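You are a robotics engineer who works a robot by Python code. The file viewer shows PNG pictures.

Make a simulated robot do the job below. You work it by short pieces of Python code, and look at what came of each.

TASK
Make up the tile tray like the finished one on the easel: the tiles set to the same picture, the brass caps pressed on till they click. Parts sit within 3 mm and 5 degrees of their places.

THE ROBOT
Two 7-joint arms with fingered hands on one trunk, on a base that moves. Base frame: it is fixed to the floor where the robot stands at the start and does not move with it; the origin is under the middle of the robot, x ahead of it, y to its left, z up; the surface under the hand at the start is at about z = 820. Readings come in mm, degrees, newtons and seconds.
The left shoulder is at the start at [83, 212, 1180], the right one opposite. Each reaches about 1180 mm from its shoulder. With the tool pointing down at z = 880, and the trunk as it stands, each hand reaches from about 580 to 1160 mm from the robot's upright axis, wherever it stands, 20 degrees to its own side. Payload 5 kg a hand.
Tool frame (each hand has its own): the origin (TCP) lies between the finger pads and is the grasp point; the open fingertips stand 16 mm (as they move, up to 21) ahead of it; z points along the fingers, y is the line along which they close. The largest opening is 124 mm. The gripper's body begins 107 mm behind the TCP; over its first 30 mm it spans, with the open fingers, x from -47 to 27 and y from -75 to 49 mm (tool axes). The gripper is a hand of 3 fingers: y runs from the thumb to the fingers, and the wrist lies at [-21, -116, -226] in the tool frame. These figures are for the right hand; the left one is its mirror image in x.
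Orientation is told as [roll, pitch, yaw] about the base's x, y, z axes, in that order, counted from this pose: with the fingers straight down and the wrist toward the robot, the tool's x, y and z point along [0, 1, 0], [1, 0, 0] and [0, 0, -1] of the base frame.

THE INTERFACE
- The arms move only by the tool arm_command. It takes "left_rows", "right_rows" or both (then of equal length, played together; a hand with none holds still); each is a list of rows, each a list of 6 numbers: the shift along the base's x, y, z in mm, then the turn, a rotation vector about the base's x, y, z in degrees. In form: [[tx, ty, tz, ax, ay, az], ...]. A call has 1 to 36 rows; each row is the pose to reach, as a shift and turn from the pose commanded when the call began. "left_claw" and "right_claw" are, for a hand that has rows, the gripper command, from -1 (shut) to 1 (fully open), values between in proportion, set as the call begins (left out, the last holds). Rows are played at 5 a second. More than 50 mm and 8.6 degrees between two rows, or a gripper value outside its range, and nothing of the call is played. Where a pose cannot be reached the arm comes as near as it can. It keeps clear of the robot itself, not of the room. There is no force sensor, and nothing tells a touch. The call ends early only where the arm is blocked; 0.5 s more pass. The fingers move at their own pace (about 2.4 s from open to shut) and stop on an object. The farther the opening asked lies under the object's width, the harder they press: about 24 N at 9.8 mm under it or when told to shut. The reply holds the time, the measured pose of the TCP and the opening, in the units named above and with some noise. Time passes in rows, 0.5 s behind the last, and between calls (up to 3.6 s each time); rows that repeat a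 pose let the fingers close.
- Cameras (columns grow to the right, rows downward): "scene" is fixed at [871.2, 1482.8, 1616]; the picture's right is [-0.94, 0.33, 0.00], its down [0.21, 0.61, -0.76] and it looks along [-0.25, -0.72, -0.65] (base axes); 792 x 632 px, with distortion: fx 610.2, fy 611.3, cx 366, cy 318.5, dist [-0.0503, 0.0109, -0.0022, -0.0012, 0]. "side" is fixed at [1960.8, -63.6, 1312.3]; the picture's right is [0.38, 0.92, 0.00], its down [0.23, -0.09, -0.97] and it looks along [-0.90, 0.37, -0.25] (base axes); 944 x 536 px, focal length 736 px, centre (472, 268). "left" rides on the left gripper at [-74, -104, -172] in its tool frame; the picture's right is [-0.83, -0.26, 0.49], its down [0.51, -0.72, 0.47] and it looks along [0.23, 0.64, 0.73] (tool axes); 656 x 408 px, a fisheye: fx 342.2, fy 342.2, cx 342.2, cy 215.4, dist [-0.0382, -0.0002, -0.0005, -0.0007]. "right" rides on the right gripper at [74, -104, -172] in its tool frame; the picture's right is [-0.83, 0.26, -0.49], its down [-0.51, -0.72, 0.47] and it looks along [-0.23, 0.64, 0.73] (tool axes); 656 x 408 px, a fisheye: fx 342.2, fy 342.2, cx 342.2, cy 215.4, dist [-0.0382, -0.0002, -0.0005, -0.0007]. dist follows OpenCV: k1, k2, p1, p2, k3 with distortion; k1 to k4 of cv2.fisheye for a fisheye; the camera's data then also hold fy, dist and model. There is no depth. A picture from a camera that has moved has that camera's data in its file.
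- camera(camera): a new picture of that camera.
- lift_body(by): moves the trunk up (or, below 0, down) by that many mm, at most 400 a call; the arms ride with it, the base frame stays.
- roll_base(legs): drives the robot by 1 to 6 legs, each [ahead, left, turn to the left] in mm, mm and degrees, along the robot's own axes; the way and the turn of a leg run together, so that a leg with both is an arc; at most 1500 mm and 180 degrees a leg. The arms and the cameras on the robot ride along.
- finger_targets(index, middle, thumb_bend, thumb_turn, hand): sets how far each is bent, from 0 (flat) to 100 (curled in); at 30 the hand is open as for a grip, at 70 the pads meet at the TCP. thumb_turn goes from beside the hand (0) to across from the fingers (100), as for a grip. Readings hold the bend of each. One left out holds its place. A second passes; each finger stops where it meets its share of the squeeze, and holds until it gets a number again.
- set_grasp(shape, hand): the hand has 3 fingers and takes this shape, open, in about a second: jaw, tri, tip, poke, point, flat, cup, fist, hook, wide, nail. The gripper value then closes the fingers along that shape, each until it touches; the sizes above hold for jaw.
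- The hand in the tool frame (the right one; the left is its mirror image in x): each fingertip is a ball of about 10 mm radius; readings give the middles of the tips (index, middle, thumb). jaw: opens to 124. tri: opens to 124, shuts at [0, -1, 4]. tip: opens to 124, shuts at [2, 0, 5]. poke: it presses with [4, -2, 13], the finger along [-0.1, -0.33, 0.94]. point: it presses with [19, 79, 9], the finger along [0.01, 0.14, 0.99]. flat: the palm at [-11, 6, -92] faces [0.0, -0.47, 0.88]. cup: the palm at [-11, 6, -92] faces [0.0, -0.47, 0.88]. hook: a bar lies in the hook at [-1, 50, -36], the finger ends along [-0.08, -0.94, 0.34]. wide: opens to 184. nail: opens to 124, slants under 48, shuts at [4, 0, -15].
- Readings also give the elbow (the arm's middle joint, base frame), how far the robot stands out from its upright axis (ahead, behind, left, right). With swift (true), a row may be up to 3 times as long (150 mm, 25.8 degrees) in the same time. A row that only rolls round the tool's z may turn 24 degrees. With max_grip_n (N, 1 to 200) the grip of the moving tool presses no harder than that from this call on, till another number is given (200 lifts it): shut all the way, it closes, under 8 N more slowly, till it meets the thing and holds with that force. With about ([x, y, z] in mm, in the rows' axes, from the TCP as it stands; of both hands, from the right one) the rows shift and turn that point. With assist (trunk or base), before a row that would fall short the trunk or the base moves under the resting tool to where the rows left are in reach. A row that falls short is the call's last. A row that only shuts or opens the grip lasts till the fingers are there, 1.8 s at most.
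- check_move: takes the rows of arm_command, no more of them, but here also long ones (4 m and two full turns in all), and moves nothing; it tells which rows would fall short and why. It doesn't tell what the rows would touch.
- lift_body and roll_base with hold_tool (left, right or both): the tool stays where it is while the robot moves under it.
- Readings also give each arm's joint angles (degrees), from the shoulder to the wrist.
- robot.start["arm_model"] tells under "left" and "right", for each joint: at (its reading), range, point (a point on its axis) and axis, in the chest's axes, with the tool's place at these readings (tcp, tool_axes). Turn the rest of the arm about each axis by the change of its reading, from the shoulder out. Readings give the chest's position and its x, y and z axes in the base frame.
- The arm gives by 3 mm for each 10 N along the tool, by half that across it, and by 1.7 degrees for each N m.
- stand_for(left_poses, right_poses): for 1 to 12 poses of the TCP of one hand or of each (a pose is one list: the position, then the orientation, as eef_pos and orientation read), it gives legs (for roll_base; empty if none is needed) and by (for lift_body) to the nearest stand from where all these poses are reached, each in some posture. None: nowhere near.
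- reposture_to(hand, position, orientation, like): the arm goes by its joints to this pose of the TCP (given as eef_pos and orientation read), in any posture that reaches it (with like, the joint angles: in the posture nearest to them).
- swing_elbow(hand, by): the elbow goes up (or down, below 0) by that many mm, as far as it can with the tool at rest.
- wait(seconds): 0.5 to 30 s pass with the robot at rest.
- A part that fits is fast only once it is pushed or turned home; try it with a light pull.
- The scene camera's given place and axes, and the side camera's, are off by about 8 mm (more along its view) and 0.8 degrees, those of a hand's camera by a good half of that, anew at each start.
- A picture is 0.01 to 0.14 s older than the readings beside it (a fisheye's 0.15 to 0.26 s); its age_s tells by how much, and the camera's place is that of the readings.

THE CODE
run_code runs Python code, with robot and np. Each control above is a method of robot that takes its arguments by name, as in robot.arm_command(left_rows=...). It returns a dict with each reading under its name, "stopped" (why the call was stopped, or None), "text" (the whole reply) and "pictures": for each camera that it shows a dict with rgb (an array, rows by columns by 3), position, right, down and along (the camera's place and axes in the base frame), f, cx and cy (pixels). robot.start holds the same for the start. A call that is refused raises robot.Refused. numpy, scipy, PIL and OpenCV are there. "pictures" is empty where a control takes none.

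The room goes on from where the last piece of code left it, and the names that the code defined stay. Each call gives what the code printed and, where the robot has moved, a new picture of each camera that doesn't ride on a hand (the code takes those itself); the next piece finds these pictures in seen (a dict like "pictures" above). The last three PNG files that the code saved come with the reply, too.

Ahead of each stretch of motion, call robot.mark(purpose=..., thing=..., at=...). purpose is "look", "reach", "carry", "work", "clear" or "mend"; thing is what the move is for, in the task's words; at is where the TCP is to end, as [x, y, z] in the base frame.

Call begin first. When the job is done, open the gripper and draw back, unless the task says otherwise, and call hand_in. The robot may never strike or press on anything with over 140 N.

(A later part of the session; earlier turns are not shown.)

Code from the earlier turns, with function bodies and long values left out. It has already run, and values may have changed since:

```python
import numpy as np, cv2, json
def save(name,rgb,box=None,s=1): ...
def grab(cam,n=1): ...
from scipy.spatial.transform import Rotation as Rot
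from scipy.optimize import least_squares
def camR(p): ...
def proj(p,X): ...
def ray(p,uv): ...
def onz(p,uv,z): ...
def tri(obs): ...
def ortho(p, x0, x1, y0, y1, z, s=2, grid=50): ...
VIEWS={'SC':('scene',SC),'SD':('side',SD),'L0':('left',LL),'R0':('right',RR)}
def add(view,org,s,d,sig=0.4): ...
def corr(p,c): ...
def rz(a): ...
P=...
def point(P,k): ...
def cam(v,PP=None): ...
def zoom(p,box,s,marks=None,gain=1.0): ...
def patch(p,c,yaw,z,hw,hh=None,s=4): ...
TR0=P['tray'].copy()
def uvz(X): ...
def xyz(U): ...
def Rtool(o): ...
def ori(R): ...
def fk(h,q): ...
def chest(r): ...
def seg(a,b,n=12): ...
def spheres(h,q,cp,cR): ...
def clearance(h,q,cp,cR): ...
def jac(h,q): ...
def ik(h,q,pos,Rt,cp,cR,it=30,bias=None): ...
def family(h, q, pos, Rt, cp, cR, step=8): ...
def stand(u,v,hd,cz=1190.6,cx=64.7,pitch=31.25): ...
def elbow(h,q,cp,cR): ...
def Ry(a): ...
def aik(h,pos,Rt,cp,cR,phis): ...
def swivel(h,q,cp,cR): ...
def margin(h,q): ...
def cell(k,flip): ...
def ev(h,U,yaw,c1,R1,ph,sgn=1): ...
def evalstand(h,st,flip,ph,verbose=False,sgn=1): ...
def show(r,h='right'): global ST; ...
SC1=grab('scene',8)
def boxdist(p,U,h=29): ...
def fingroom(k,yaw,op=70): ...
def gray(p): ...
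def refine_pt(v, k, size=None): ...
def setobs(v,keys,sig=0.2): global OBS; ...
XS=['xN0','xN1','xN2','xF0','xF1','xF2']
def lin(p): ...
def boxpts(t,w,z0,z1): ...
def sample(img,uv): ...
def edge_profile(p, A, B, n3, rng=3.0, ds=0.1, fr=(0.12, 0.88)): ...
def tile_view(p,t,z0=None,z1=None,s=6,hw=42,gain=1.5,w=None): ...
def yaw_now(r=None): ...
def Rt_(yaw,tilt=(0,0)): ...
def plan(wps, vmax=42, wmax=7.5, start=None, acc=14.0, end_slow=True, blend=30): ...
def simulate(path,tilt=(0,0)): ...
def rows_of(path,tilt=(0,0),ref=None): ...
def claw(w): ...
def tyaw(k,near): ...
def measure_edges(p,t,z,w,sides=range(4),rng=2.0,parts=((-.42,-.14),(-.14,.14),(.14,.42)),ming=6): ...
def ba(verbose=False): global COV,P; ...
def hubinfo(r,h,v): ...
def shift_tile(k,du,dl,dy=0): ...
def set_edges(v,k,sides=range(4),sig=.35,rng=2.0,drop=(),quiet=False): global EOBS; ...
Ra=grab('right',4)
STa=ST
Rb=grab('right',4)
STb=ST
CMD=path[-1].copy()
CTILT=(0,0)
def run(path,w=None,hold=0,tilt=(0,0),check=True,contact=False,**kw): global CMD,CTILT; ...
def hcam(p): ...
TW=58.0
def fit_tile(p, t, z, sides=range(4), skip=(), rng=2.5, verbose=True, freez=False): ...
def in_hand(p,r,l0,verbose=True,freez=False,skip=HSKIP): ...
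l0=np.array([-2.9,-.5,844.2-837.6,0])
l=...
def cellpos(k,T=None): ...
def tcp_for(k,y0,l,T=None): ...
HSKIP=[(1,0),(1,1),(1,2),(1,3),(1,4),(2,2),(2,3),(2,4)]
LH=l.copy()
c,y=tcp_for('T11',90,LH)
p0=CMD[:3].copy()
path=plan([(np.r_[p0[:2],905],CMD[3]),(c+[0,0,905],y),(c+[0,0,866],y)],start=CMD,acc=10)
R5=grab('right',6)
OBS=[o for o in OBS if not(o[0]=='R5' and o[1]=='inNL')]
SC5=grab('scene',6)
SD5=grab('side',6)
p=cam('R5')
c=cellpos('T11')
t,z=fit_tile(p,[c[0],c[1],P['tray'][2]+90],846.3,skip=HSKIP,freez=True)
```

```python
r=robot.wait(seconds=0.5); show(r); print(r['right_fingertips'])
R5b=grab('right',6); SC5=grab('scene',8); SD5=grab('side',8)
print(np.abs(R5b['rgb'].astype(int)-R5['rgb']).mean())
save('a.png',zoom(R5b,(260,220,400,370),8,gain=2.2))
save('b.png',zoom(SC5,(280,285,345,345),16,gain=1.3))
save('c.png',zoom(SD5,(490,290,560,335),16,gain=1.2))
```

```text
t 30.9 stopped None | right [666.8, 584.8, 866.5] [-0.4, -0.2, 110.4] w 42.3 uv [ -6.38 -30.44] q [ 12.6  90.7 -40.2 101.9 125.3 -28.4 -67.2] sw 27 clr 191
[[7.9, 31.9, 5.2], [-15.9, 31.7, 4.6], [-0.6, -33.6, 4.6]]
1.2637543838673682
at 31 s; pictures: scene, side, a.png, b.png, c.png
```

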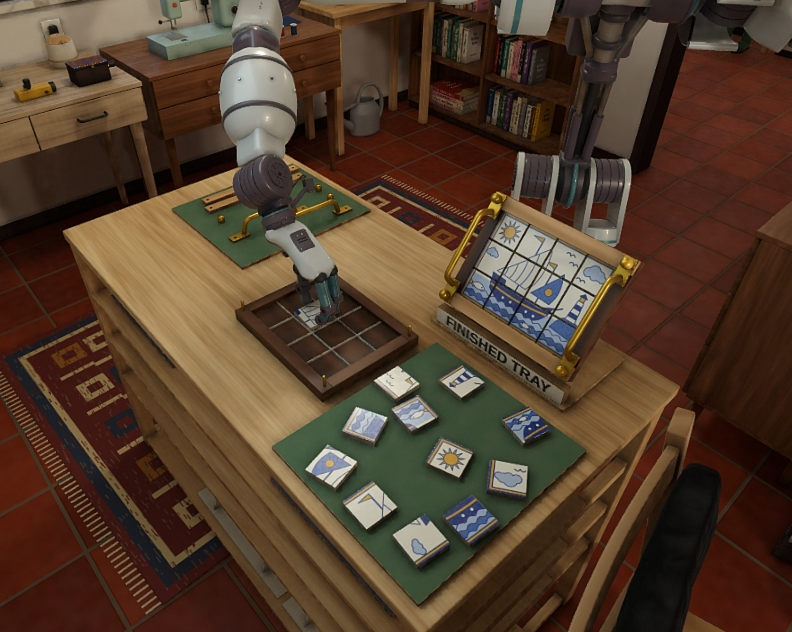

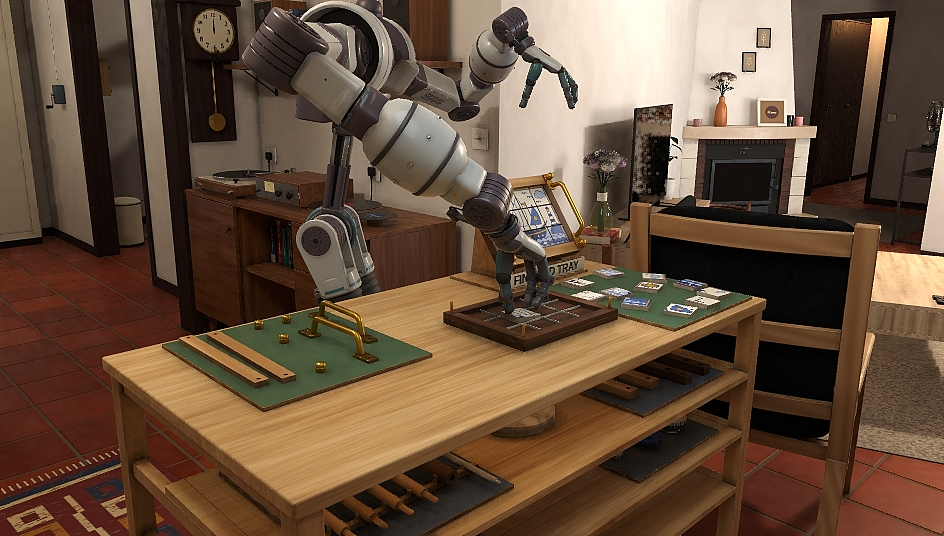

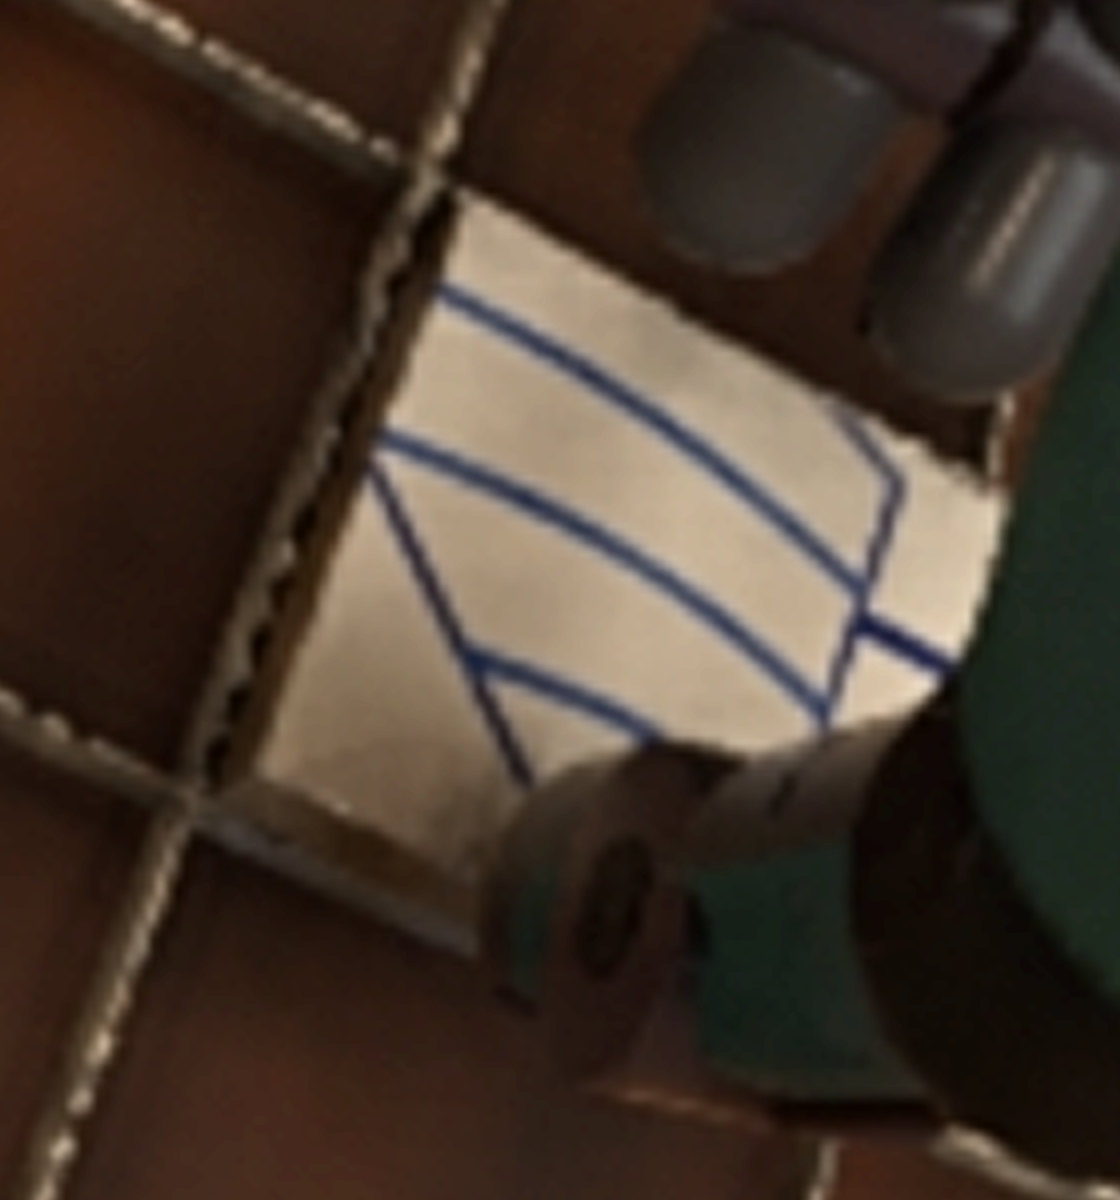

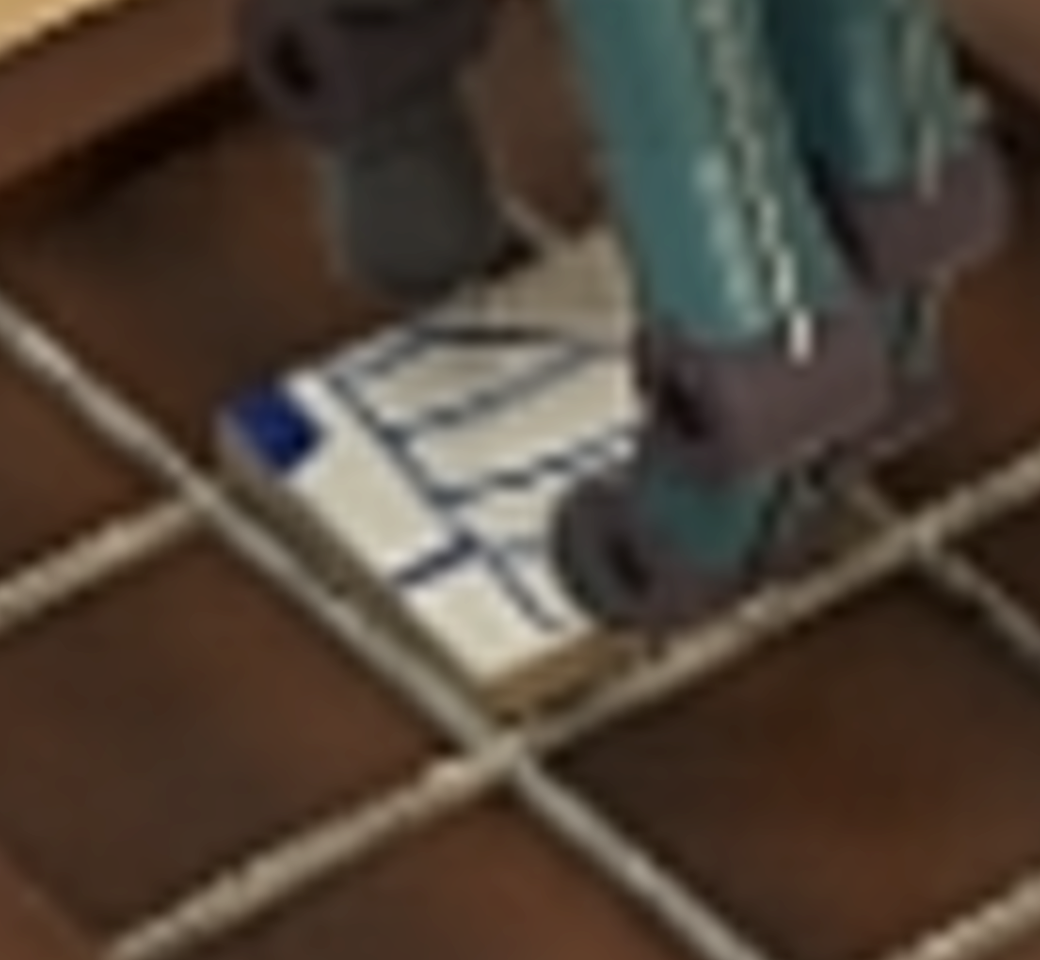

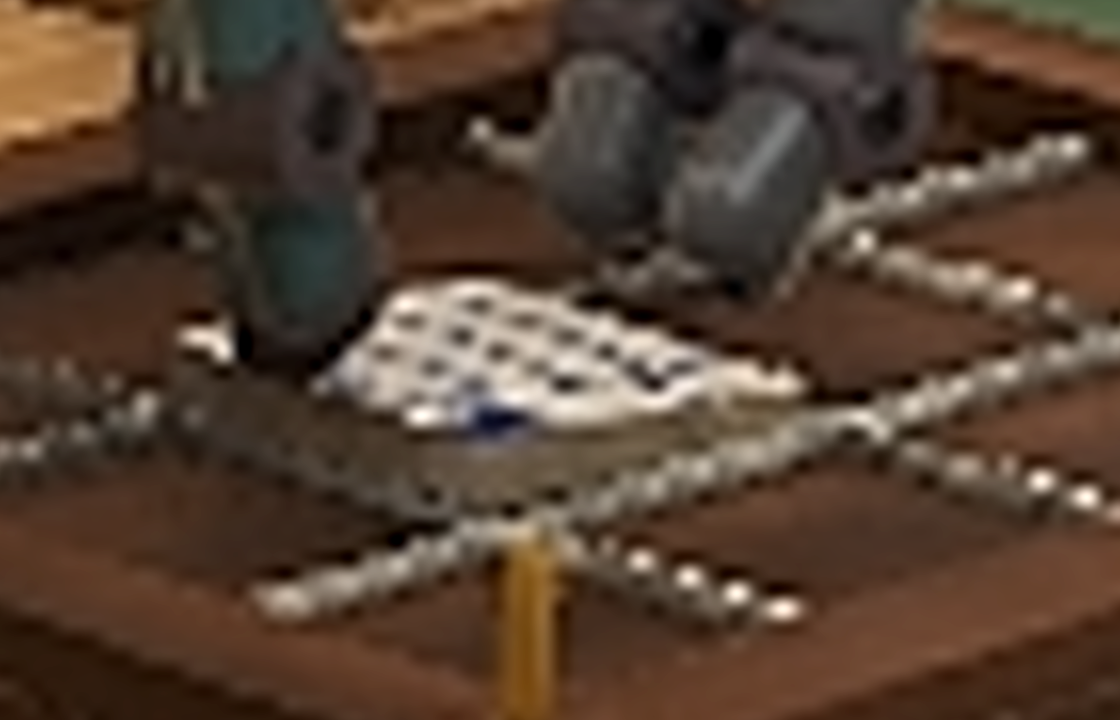

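```python
def tray_l(X,T=None):
    T=P['tray'] if T is None else T; return (np.asarray(X,float)-[T[0],T[1],0])@rz(T[2])
def tray_w(L,T=None):
    T=P['tray'] if T is None else T; return np.asarray(L,float)@rz(T[2]).T+[T[0],T[1],0]
p5=corr(hcam(R5b),P['v_R5'])
ob=[(p5,(-1,1),(260+460/8,220+186/8),.2),(p5,(-1,-1),(260+262/8,220+772/8),.3),
    (cam('SC'),(1,1),(280+480/16,285+682/16),.3),(cam('SC'),(1,-1),(280+222/16,285+408/16),.4),(cam('SC'),(-1,-1),(280+600/16,285+228/16),.5),
    (cam('SD'),(-1,-1),(490+172/16,290+340/16),.5),(cam('SD'),(1,1),(490+806/16,290+383/16),.5),(cam('SD'),(1,-1),(490+497/16,290+432/16),.6)]
def tp(x,s): return tray_w(x[:3]+Rot.from_rotvec(np.radians(x[3:])).as_matrix()@[29*s[0],29*s[1],0])
s=least_squares(lambda x:np.concatenate([(proj(p,tp(x,c))-uv)/sg for p,c,uv,sg in ob]),[0,-30.7,847,0,0,0]); print(s.x,s.fun)
print([tray_l(tp(s.x,c)) for c in [(1,1),(1,-1),(-1,-1),(-1,1)]])
tips=np.array(ST['right_fingertips'])@Rtool(ST['right_orientation']).T+ST['right_eef_pos']; print(tray_l(tips))
save('a.png',np.clip(patch(p5,tray_w([-45,-60,0]),P['tray'][2],P['zx'][0],70,50,s=11)*2.5,0,255).astype(np.uint8))
```

```text
[ -0.26 -32.21 848.97  -4.77   0.17  -0.13] [ 0.73  0.97 -0.84 -0.4   2.97  0.24 -0.89  1.06 -0.5  -0.48 -0.19 -1.86  0.14 -1.23  0.32 -0.14]
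[array([ 28.81,  -3.38, 846.48]), array([ 28.68, -61.18, 851.3 ]), array([-29.32, -61.04, 851.46]), array([-29.19,  -3.24, 846.64])]
[[-12.49   1.5  861.36]
 [ 11.3    1.11 862.12]
 [ -4.51 -64.07 861.79]]
at 31 s; pictures: a.png
```

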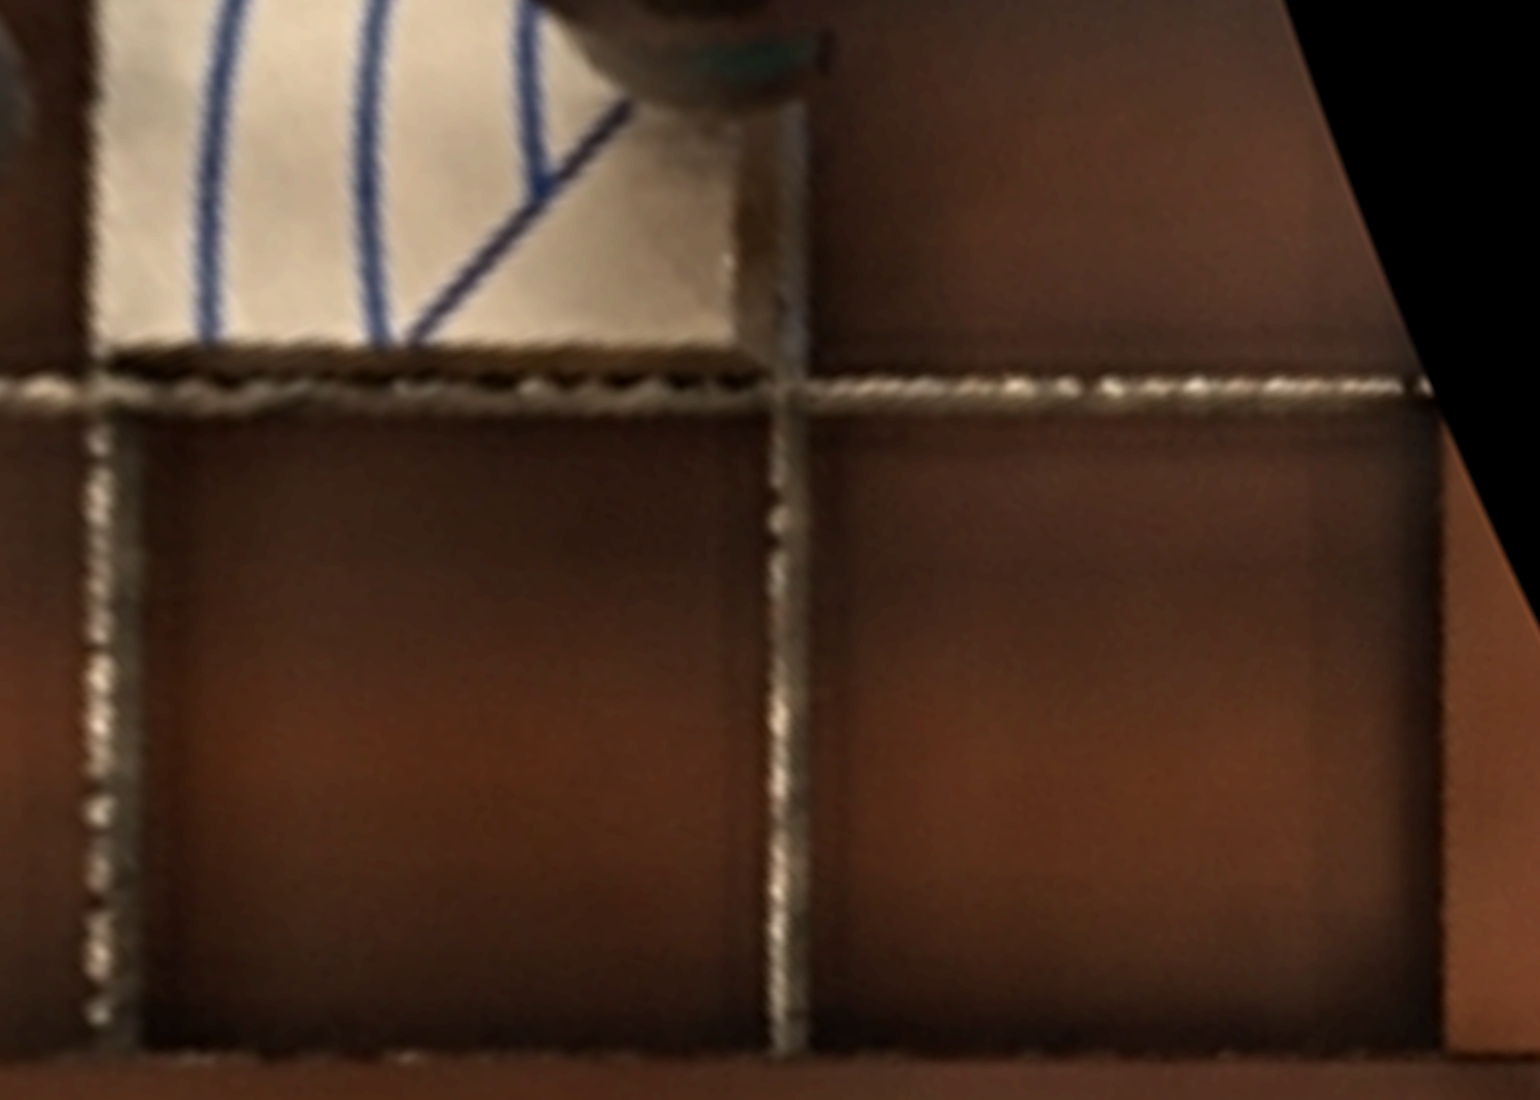

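```python
ev_=rz(P['tray'][2])@[0,1,0]; eu_=rz(P['tray'][2])@[1,0,0]
p0=np.array(ST['right_eef_pos']); y=yaw_now()
path=np.array([np.r_[p0+ev_*a+[0,0,dz],y] for a,dz in [(0,-1.5),(1.5,-2.5),(3,-3),(4.5,-3)]])
robot.mark(purpose='mend',thing='white-sail tile',at=[float(a) for a in path[-1,:3]])
r=run(path,hold=1)
R6=grab('right',6); SC6=grab('scene',8); SD6=grab('side',8)
save('a.png',zoom(R6,(260,220,400,370),8,gain=2.2))
save('b.png',zoom(SC6,(280,285,345,345),16,gain=1.3))
save('c.png',zoom(SD6,(490,290,560,335),16,gain=1.2))
```

```text
t 32.2 stopped None | right [664.9, 589.2, 864.0] [-0.1, 0.3, 110.4] w 43.1 uv [ -6.59 -25.65] q [ 13.   89.8 -39.8 101.6 122.7 -29.3 -64.9] sw 26 clr 190
   err [-0.3   0.19  0.5 ] yaw err 0.00 tips [[7.9, 31.9, 5.2], [-15.9, 31.7, 4.6], [0.1, -34.1, 4.4]] chest z 1373.2
at 32 s; pictures: scene, side, a.png, b.png, c.png
```

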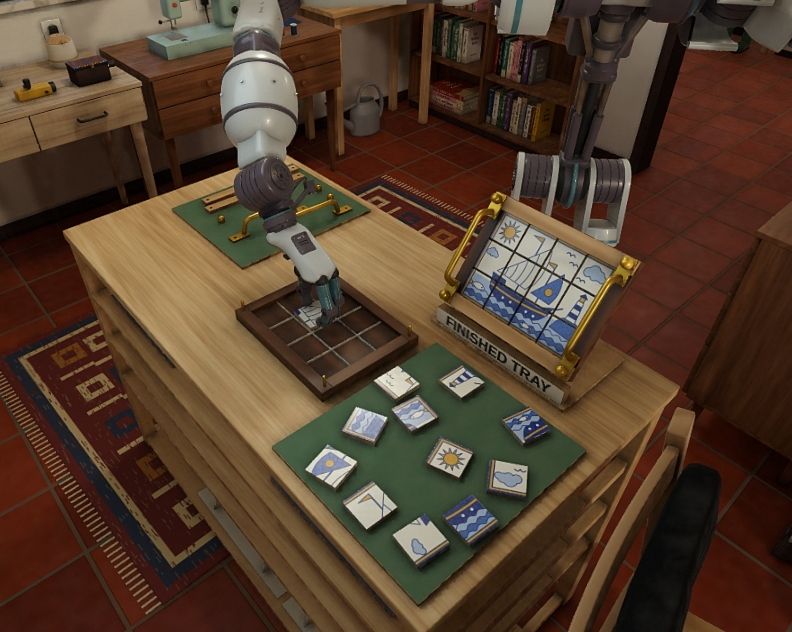

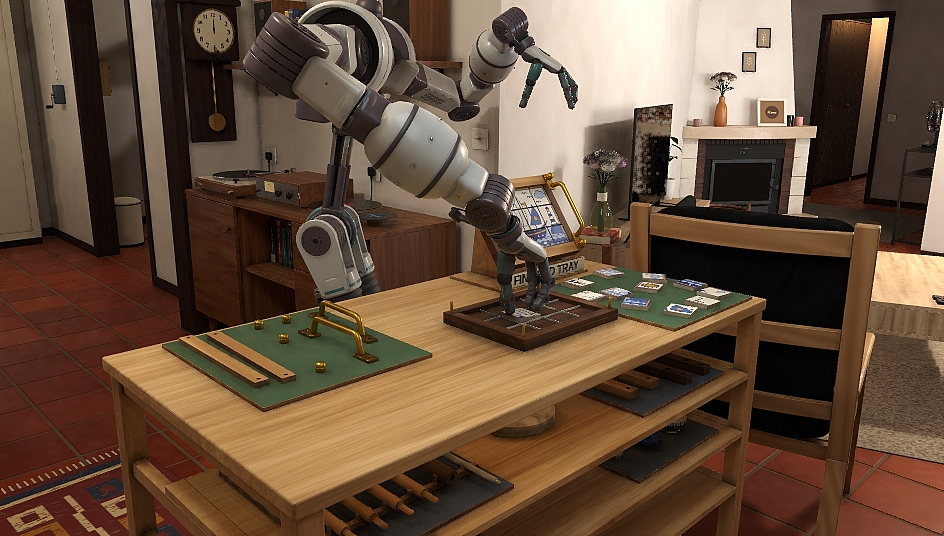

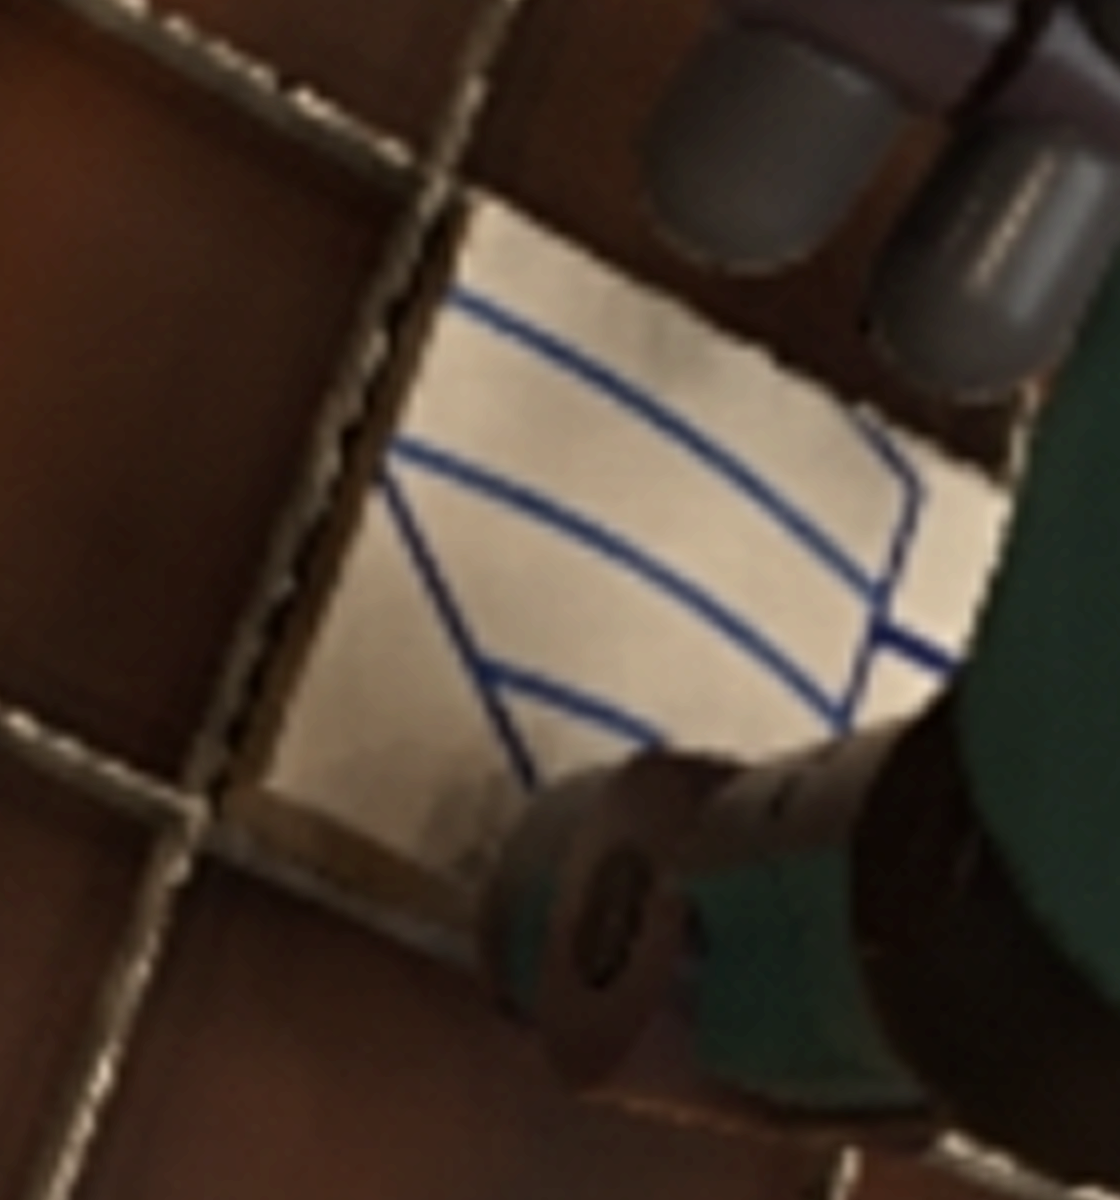

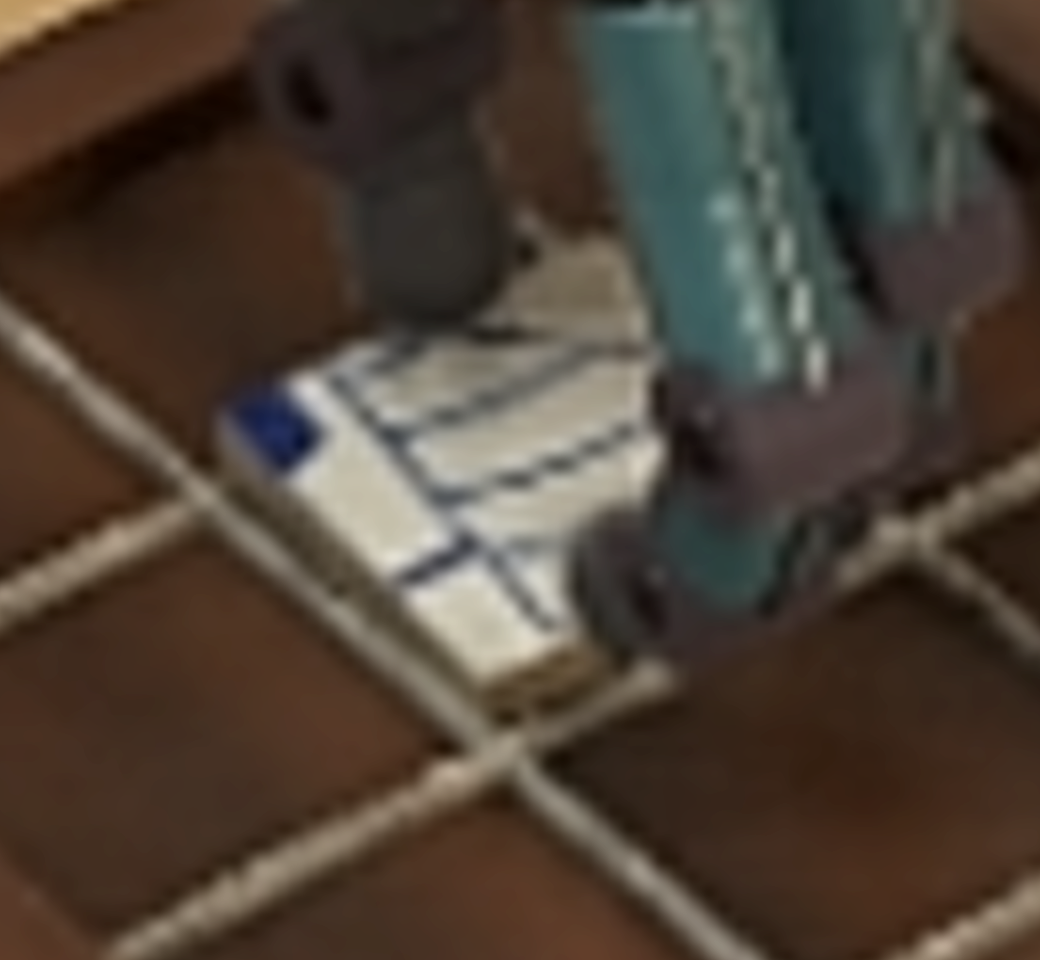

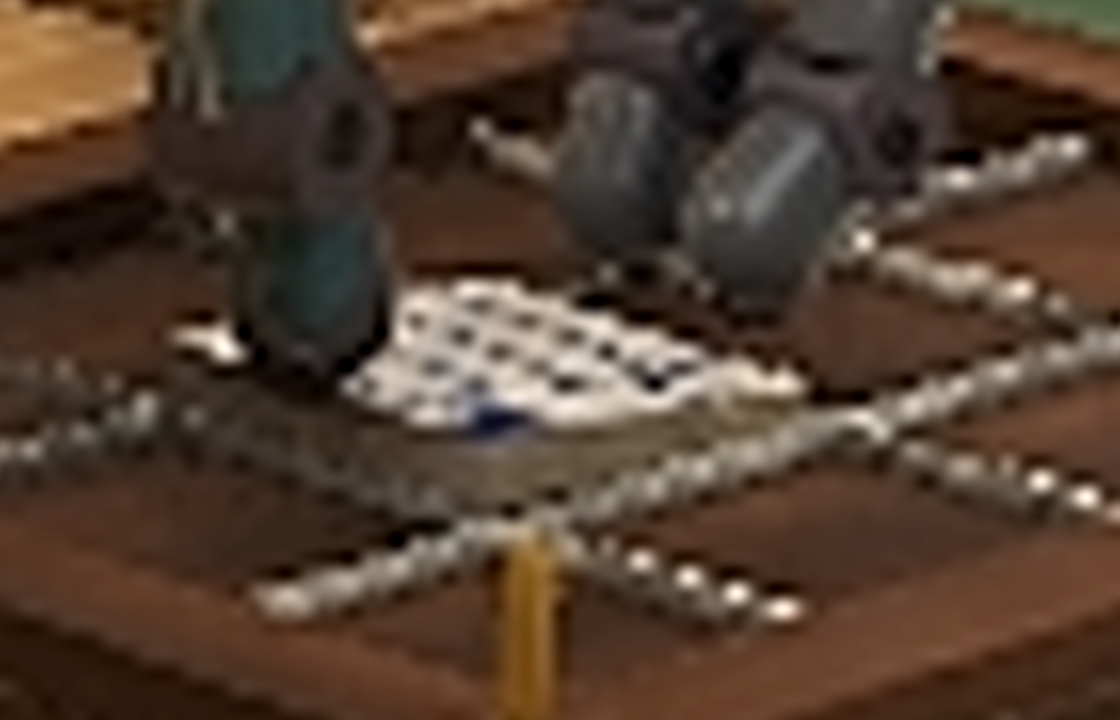

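```python
p0=CMD[:3].copy(); y=CMD[3]
path=np.array([np.r_[p0+ev_*a+[0,0,dz],y] for a,dz in [(0,-1.5),(2,-1.8),(4,-2),(6,-2),(7.5,-2)]])
r=run(path,hold=1,contact=True)
R6=grab('right',6); SC6=grab('scene',8); SD6=grab('side',8)
save('a.png',zoom(R6,(260,220,400,370),6,gain=2.2))
save('b.png',zoom(SC6,(280,285,345,345),12,gain=1.3))
save('c.png',zoom(SD6,(490,290,560,335),16,gain=1.2))
```

```text
t 33.5 stopped None | right [663.5, 595.0, 863.1] [-0.1, 0.3, 110.3] w 44.0 uv [ -5.83 -19.74] q [ 13.4  88.8 -39.5 101.6 120.3 -29.8 -62.7] sw 24 clr 185
   err [ 0.97 -1.01  1.6 ] yaw err -0.10 tips [[7.9, 31.9, 5.2], [-15.9, 31.7, 4.6], [1.0, -33.3, 3.8]] chest z 1373.1
at 34 s; pictures: scene, side, a.png, b.png, c.png
```

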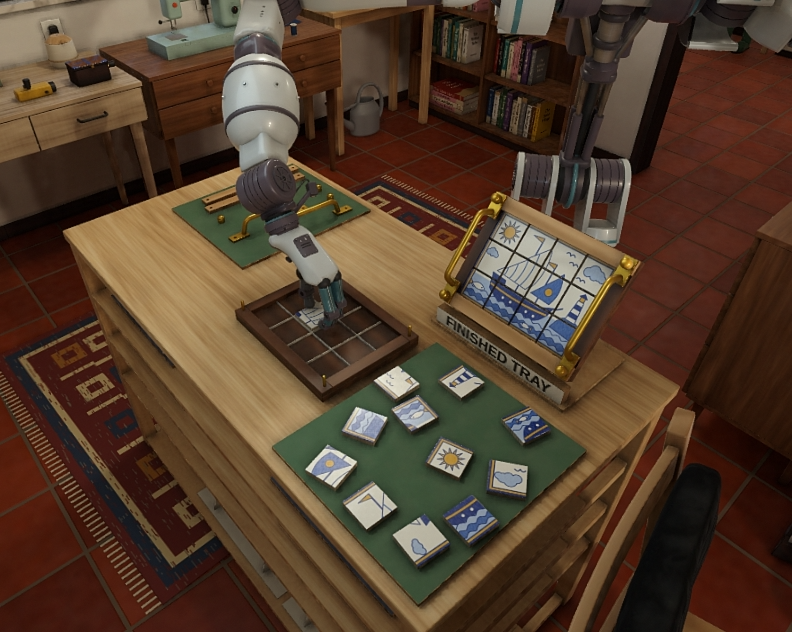

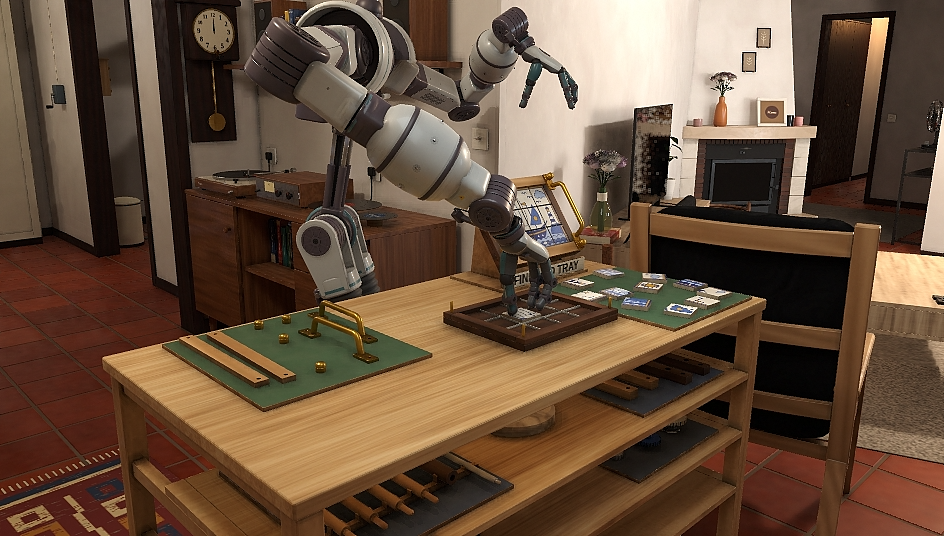

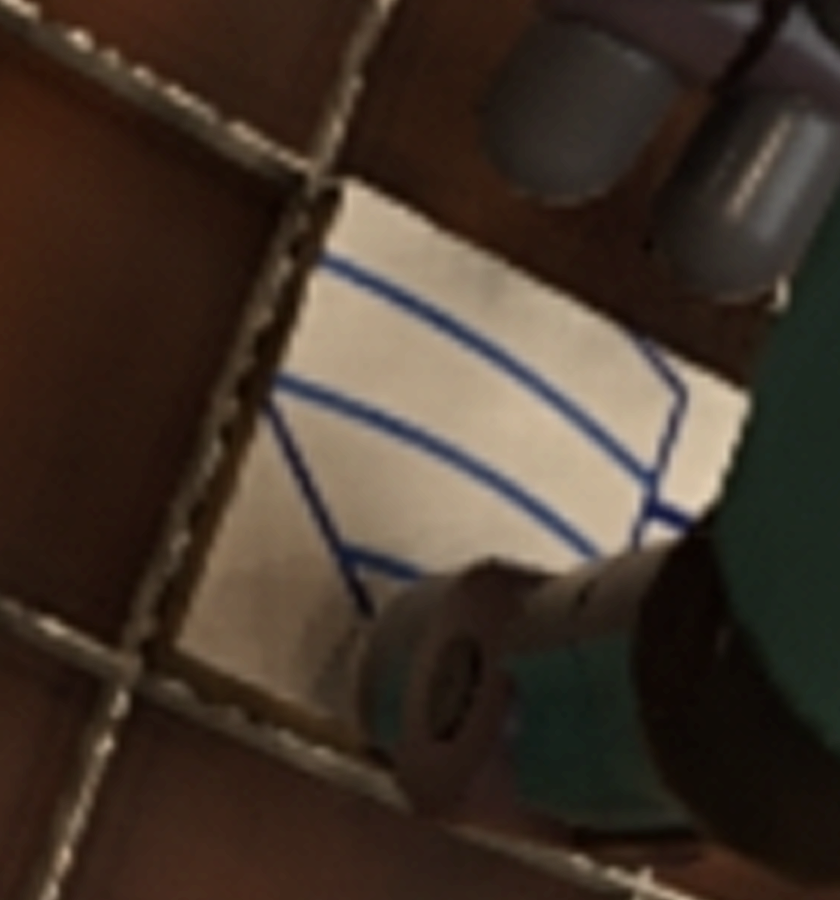

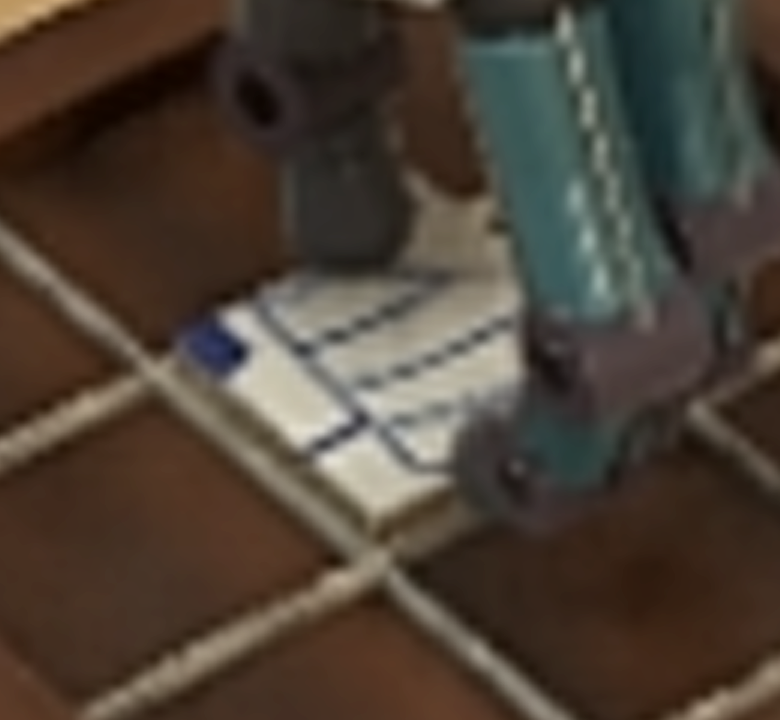

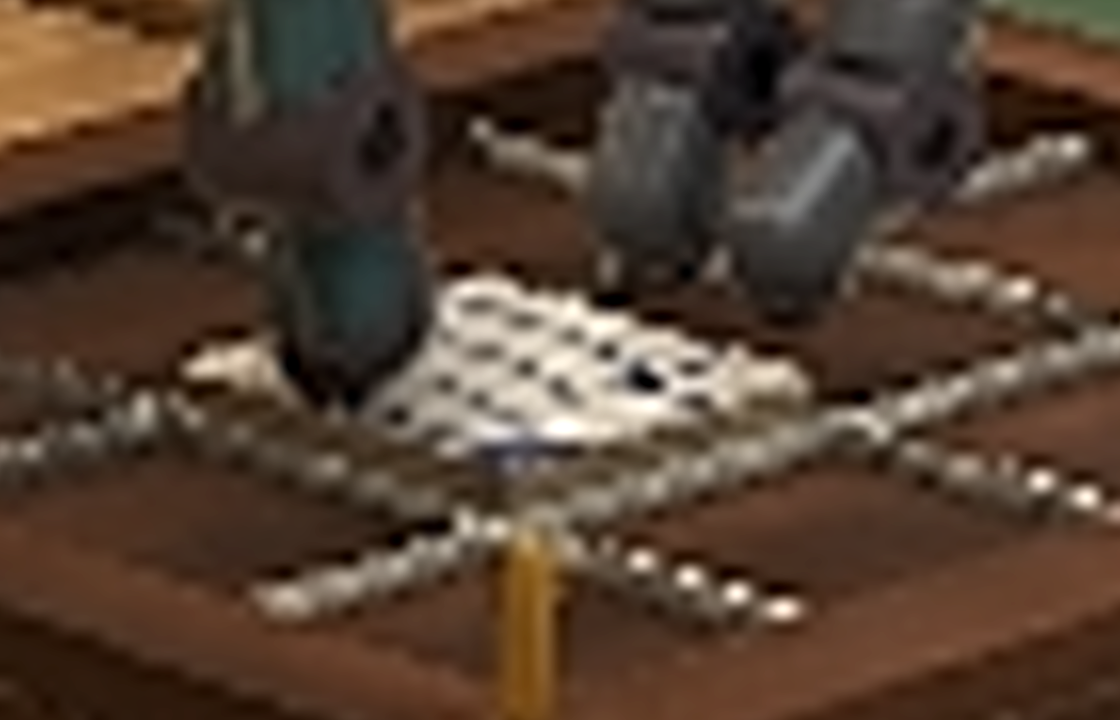

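```python
tips=np.array(ST['right_fingertips'])@Rtool(ST['right_orientation']).T+ST['right_eef_pos']; print(tray_l(tips))
X,e=tri([(cam('SD'),np.array([490+340/16,290+412/16])),(hcam(R6),np.array([260+385/6,220+770/6]))]); print('nail',tray_l(X),e)
SEQ=[('T12',15,180),('T13',179,0),('T21',85,0),('T10',-4,180),('T01',90,0),('T02',0,180),('T20',84,180),('T22',78,180),('T03',38,180),('T23',26,90),('T00',109,90)]
def simseq(seq,q=None,cur=None):
    c1,R1=chest(ST); q=np.array(ST['right_joint angles']) if q is None else q; cur=np.r_[ST['right_eef_pos'],yaw_now()] if cur is None else cur
    for k,y0,y1 in seq:
        y=tyaw(k,y0); g=np.r_[P[k][:2],0]; c=cellpos(k); txt=k
        for nm,wps in (('pick',[(np.r_[cur[:2],915],cur[3]),(g+[0,0,915],y),(g+[0,0,843],y)]),('place',[(g+[0,0,905],y),(c+[0,0,905],y1),(c+[0,0,858],y1)])):
            path=plan(wps,start=cur); o=[]
            for w in path:
                q,n=ik('right',q,w[:3],Rt_(w[3]),c1,R1,10); S=spheres('right',q,c1,R1)
                o.append((clearance('right',q,c1,R1),margin('right',q),n,(S[:17,2]-S[:17,3]).min()))
            o=np.array(o); cur=path[-1]
            txt+=' | %s n%d clr %.0f mar %.0f err %.3f low %.0f sw %.0f q6 %.0f'%(nm,len(path),o[:,0].min(),o[:,1].min(),o[:,2].max(),o[:,3].min(),swivel('right',q,c1,R1),q[5])
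        print(txt)
simseq(SEQ)
```

```text
[[-11.92  12.17 857.72]
 [ 11.87  11.75 858.36]
 [ -5.64 -53.08 859.47]]
nail [ -2.38 -59.78 845.09] [array([-0.8,  0.4]), array([ 2.6, -1.5])]
T12 | pick n16 clr 125 mar 39 err 0.000 low 972 sw -32 q6 -64 | place n28 clr 128 mar 11 err 0.000 low 978 sw -10 q6 -102
T13 | pick n13 clr 39 mar 10 err 0.000 low 978 sw -27 q6 -100 | place n30 clr 44 mar 13 err 0.000 low 981 sw -23 q6 -82
T21 | pick n18 clr 71 mar 25 err 0.000 low 978 sw -39 q6 -57 | place n18 clr 75 mar 30 err 0.000 low 984 sw 5 q6 -62
T10 | pick n18 clr 5 mar 27 err 0.000 low 974 sw -45 q6 -75 | place n30 clr 8 mar 15 err 0.000 low 980 sw 2 q6 -98
T01 | pick n18 clr 115 mar 14 err 0.000 low 991 sw -37 q6 -62 | place n18 clr 81 mar 14 err 0.000 low 997 sw 21 q6 -66
T02 | pick n12 clr 32 mar 13 err 0.000 low 961 sw -29 q6 -87 | place n30 clr 36 mar 18 err 0.000 low 967 sw -6 q6 -96
T20 | pick n19 clr 93 mar 17 err 0.000 low 987 sw -18 q6 -50 | place n19 clr 114 mar 10 err 0.000 low 993 sw -2 q6 -103
T22 | pick n20 clr 16 mar 10 err 0.000 low 967 sw -28 q6 -56 | place n19 clr 20 mar 10 err 0.000 low 974 sw -8 q6 -103
T03 | pick n25 clr 43 mar 10 err 0.000 low 969 sw -31 q6 -67 | place n25 clr 46 mar 20 err 0.000 low 975 sw -5 q6 -93
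T23 | pick n27 clr 63 mar 20 err 0.000 low 998 sw -11 q6 -58 | place n14 clr 134 mar 44 err 0.000 low 1005 sw 7 q6 -41
T00 | pick n13 clr 152 mar 51 err 0.000 low 998 sw -16 q6 -58 | place n17 clr 130 mar 24 err 0.000 low 1005 sw 38 q6 -23
at 34 s; pictures: none, as the robot has not moved
```

```python
NAMES={'T00':'sun tile','T01':'flag tile','T02':'birds tile','T03':'cloud corner tile','T10':'small-cloud tile','T11':'white-sail tile','T12':'blue-sail tile','T13':'lighthouse tile','T20':'fish corner tile','T21':'hull tile','T22':'bow tile','T23':'rock corner tile'}
XOFF=2.0
def grasp_xy(k,y): return np.array([*P[k][:2],0])+Rt_(y)@[XOFF,1.0,0]
def approach(k,y0,w=70,zt=915,zh=885,via=None,contact=False):
    y=tyaw(k,y0); g=grasp_xy(k,y); cur=CMD if contact else np.r_[ST['right_eef_pos'],yaw_now()]
    path=plan([(np.r_[cur[:2],zt],cur[3])]+(via or [])+[(g+[0,0,zt],y),(g+[0,0,zh],y)],start=cur); o=simulate(path)
    assert o[:,0].min()>15
    robot.mark(purpose='reach',thing=NAMES[k],at=[float(g[0]),float(g[1]),843.])
    run(path,w=w,hold=1,contact=contact)
    p=grab('right',4); pc=hcam(p); j=int(round((y-(P[k][2]-TR0[2]))/90))
    t,z=fit_tile(pc,[P[k][0],P[k][1],P[k][2]+90*j],P['zT'][0],skip=[(1,3),(1,4),(1,2),(2,3),(2,4),(2,2)],rng=2.5)
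    print('   tile moved by',t-[P[k][0],P[k][1],P[k][2]+90*j]); 
    return p,t,j
p,t,j=approach('T12',15,contact=True)
save('a.png',tile_view(hcam(p),t,s=8,w=TW,gain=2))
```

```text
sim rows 15 min-norm: clr 145 mar 39 sw -32..25 end -32 err 0.0003 | fixed swivel: clr 181 mar 0
t 37.1 stopped None | right [741.4, 937.2, 886.6] [0.0, 0.3, 36.5] w 68.2 uv [188.86 272.27] q [ 47.5  42.6 -36.2  79.1  26.3 -68.4  48.3] sw -32 clr 146
   err [0.32 1.43 1.6 ] yaw err 0.01 tips [[7.6, 43.4, 4.7], [-15.9, 45.1, 5.2], [-0.1, -46.2, 2.6]] chest z 1372.8
   edges 0:-0.0 1:-0.1 2:-0.1 3:-0.0 4:0.0 | 1:-0.7 | 0:-0.5 1:-0.4 | 0:0.1 1:0.0 2:0.0 3:-0.2 4:-0.1 z 837.8
   tile moved by [-3.02 -0.    0.03]
at 37 s; pictures: scene, side, a.png
```

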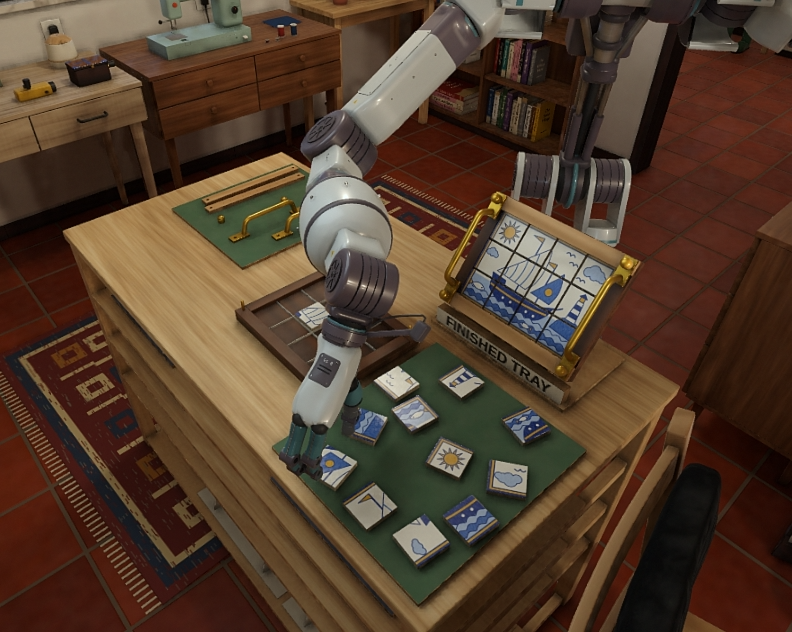

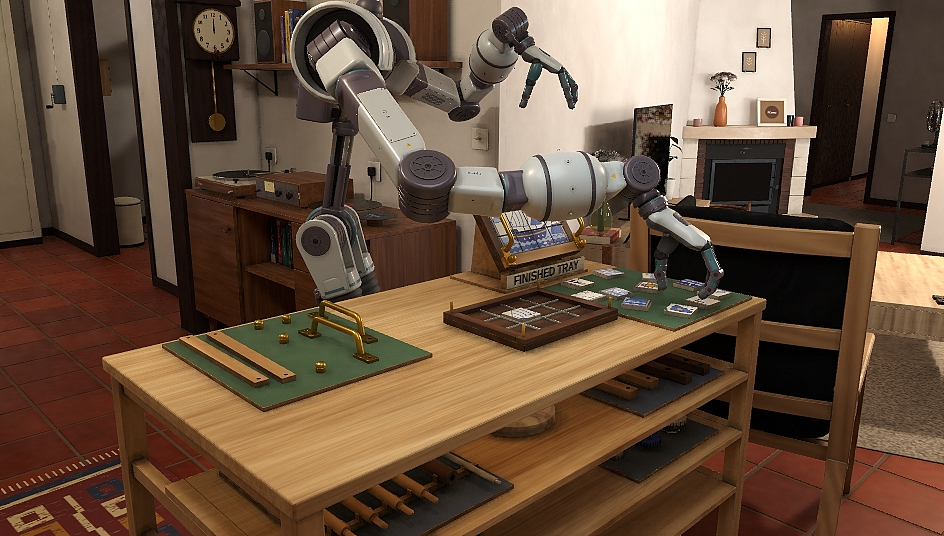

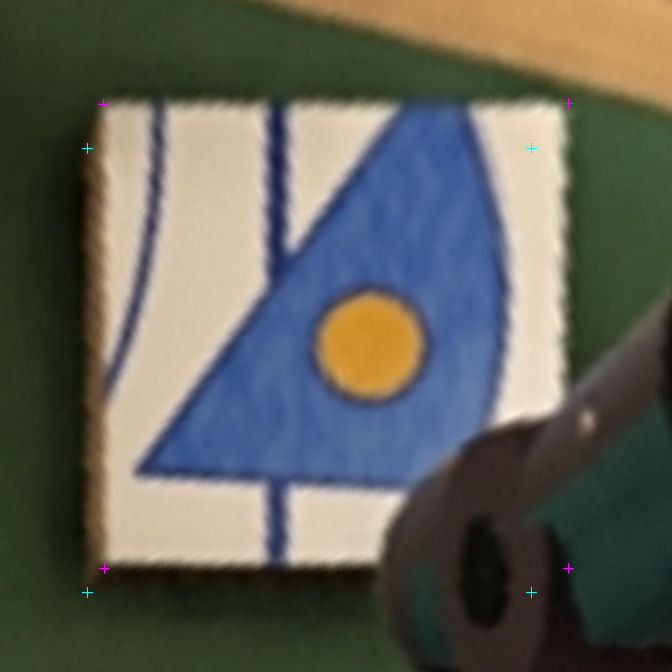

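```python
k='T12'
r=robot.wait(seconds=0.5); show(r); print(r['right_fingertips'])
p2=grab('right',4)
print(p2['position']-p['position'],p2['along']-p['along'],p['age_s'],p2['age_s'],cv2.phaseCorrelate(gray(p)[150:400,100:300].copy(),gray(p2)[150:400,100:300].copy()))
print(fit_tile(hcam(p2),t,P['zT'][0],skip=[(1,3),(1,4),(1,2),(2,3),(2,4),(2,2)]))
print(fit_tile(hcam(p2),t,P['zT'][0],skip=[(1,3),(1,4),(1,2),(2,3),(2,4),(2,2)],freez=True))
for kk in ['T01','T10','T21']:
    print(kk,fit_tile(hcam(p2),P[kk],P['zT'][0],rng=3)[0]-P[kk])
SD7=grab('side',8); SC7=grab('scene',8)
print('scene',fit_tile(cam('SC')|{'rgb':SC1['rgb']},t,P['zT'][0],rng=3.5)[0]-t)
tips=np.array(ST['right_fingertips'])@Rtool(ST['right_orientation']).T+ST['right_eef_pos']
save('a.png',zoom(SD7,(640,230,740,320),12,marks=proj(cam('SD'),np.vstack([tips,tips-[0,0,10]])),gain=1.6))
save('b.png',zoom(p2,(0,0,480,408),3,gain=1.6))
```

```text
t 37.6 stopped None | right [741.5, 936.9, 886.6] [-0.1, 0.3, 36.5] w 68.2 uv [188.85 271.95] q [ 47.4  42.6 -36.2  79.1  26.3 -68.4  48.3] sw -32 clr 145
[[7.6, 43.4, 4.7], [-15.9, 45.1, 5.2], [-0.1, -46.2, 2.6]]
[ 0.1 -0.4  0. ] [0. 0. 0.] 0.226 0.205 ((0.6024219482161186, -0.5628864849480522), 1.024682568511963)
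   edges 0:-0.1 1:-0.1 2:-0.0 3:-0.0 4:0.0 | 1:-0.9 | 0:-0.2 1:-0.1 | 0:0.2 1:0.0 2:0.0 3:-0.1 4:-0.2 z 837.8
(array([739.41, 933.29,  36.3 ]), np.float64(837.77537611306))
   edges 0:-0.1 1:-0.1 2:0.1 3:0.1 4:0.1 | 1:-0.6 | 0:-0.0 1:0.1 | 0:0.1 1:-0.0 2:0.0 3:-0.1 4:-0.1 z 836.8
(array([739.98, 933.44,  36.43]), np.float64(836.8112798438843))
   edges 0:0.5 1:0.4 2:0.4 3:0.5 4:0.6 | 0:-0.0 1:-0.0 2:-0.0 3:-0.1 4:-0.1 | 0:0.2 1:0.2 2:0.1 3:0.1 4:0.1 | 0:-0.1 1:-0.1 2:0.0 3:-0.1 4:0.0 z 837.8
T01 [-2.47 -0.06 -1.15]
   edges 0:0.0 1:0.0 2:-0.0 3:-0.1 4:-0.1 | 0:-0.1 1:0.4 2:0.3 3:0.2 4:0.1 | 0:-0.0 1:0.1 2:0.0 3:-0.1 4:-0.3 | 0:-0.1 1:0.4 2:0.3 3:0.3 4:0.1 z 837.8
T10 [-2.82  0.88 -0.5 ]
   edges 0:-0.2 1:-0.1 2:0.0 3:0.1 4:0.0 | 1:0.1 2:0.1 3:0.1 4:0.1 | 0:1.0 1:0.1 2:-0.7 3:-0.8 4:-0.8 | 0:0.2 1:0.2 2:0.1 3:0.1 4:-0.0 z 837.8
T21 [-2.17  0.62 -0.15]
   edges 0:-0.1 1:-0.1 2:-0.1 3:-0.0 4:-0.1 | 0:0.0 1:-0.2 2:-0.1 3:0.0 4:-0.2 | 0:-0.3 1:-0.2 2:-0.1 3:-0.4 4:0.1 | 0:0.1 1:-0.0 2:-0.1 3:-0.2 4:-0.1 z 837.8
scene [ 3.36 -0.66 -0.18]
at 38 s; pictures: scene, side, a.png, b.png
```

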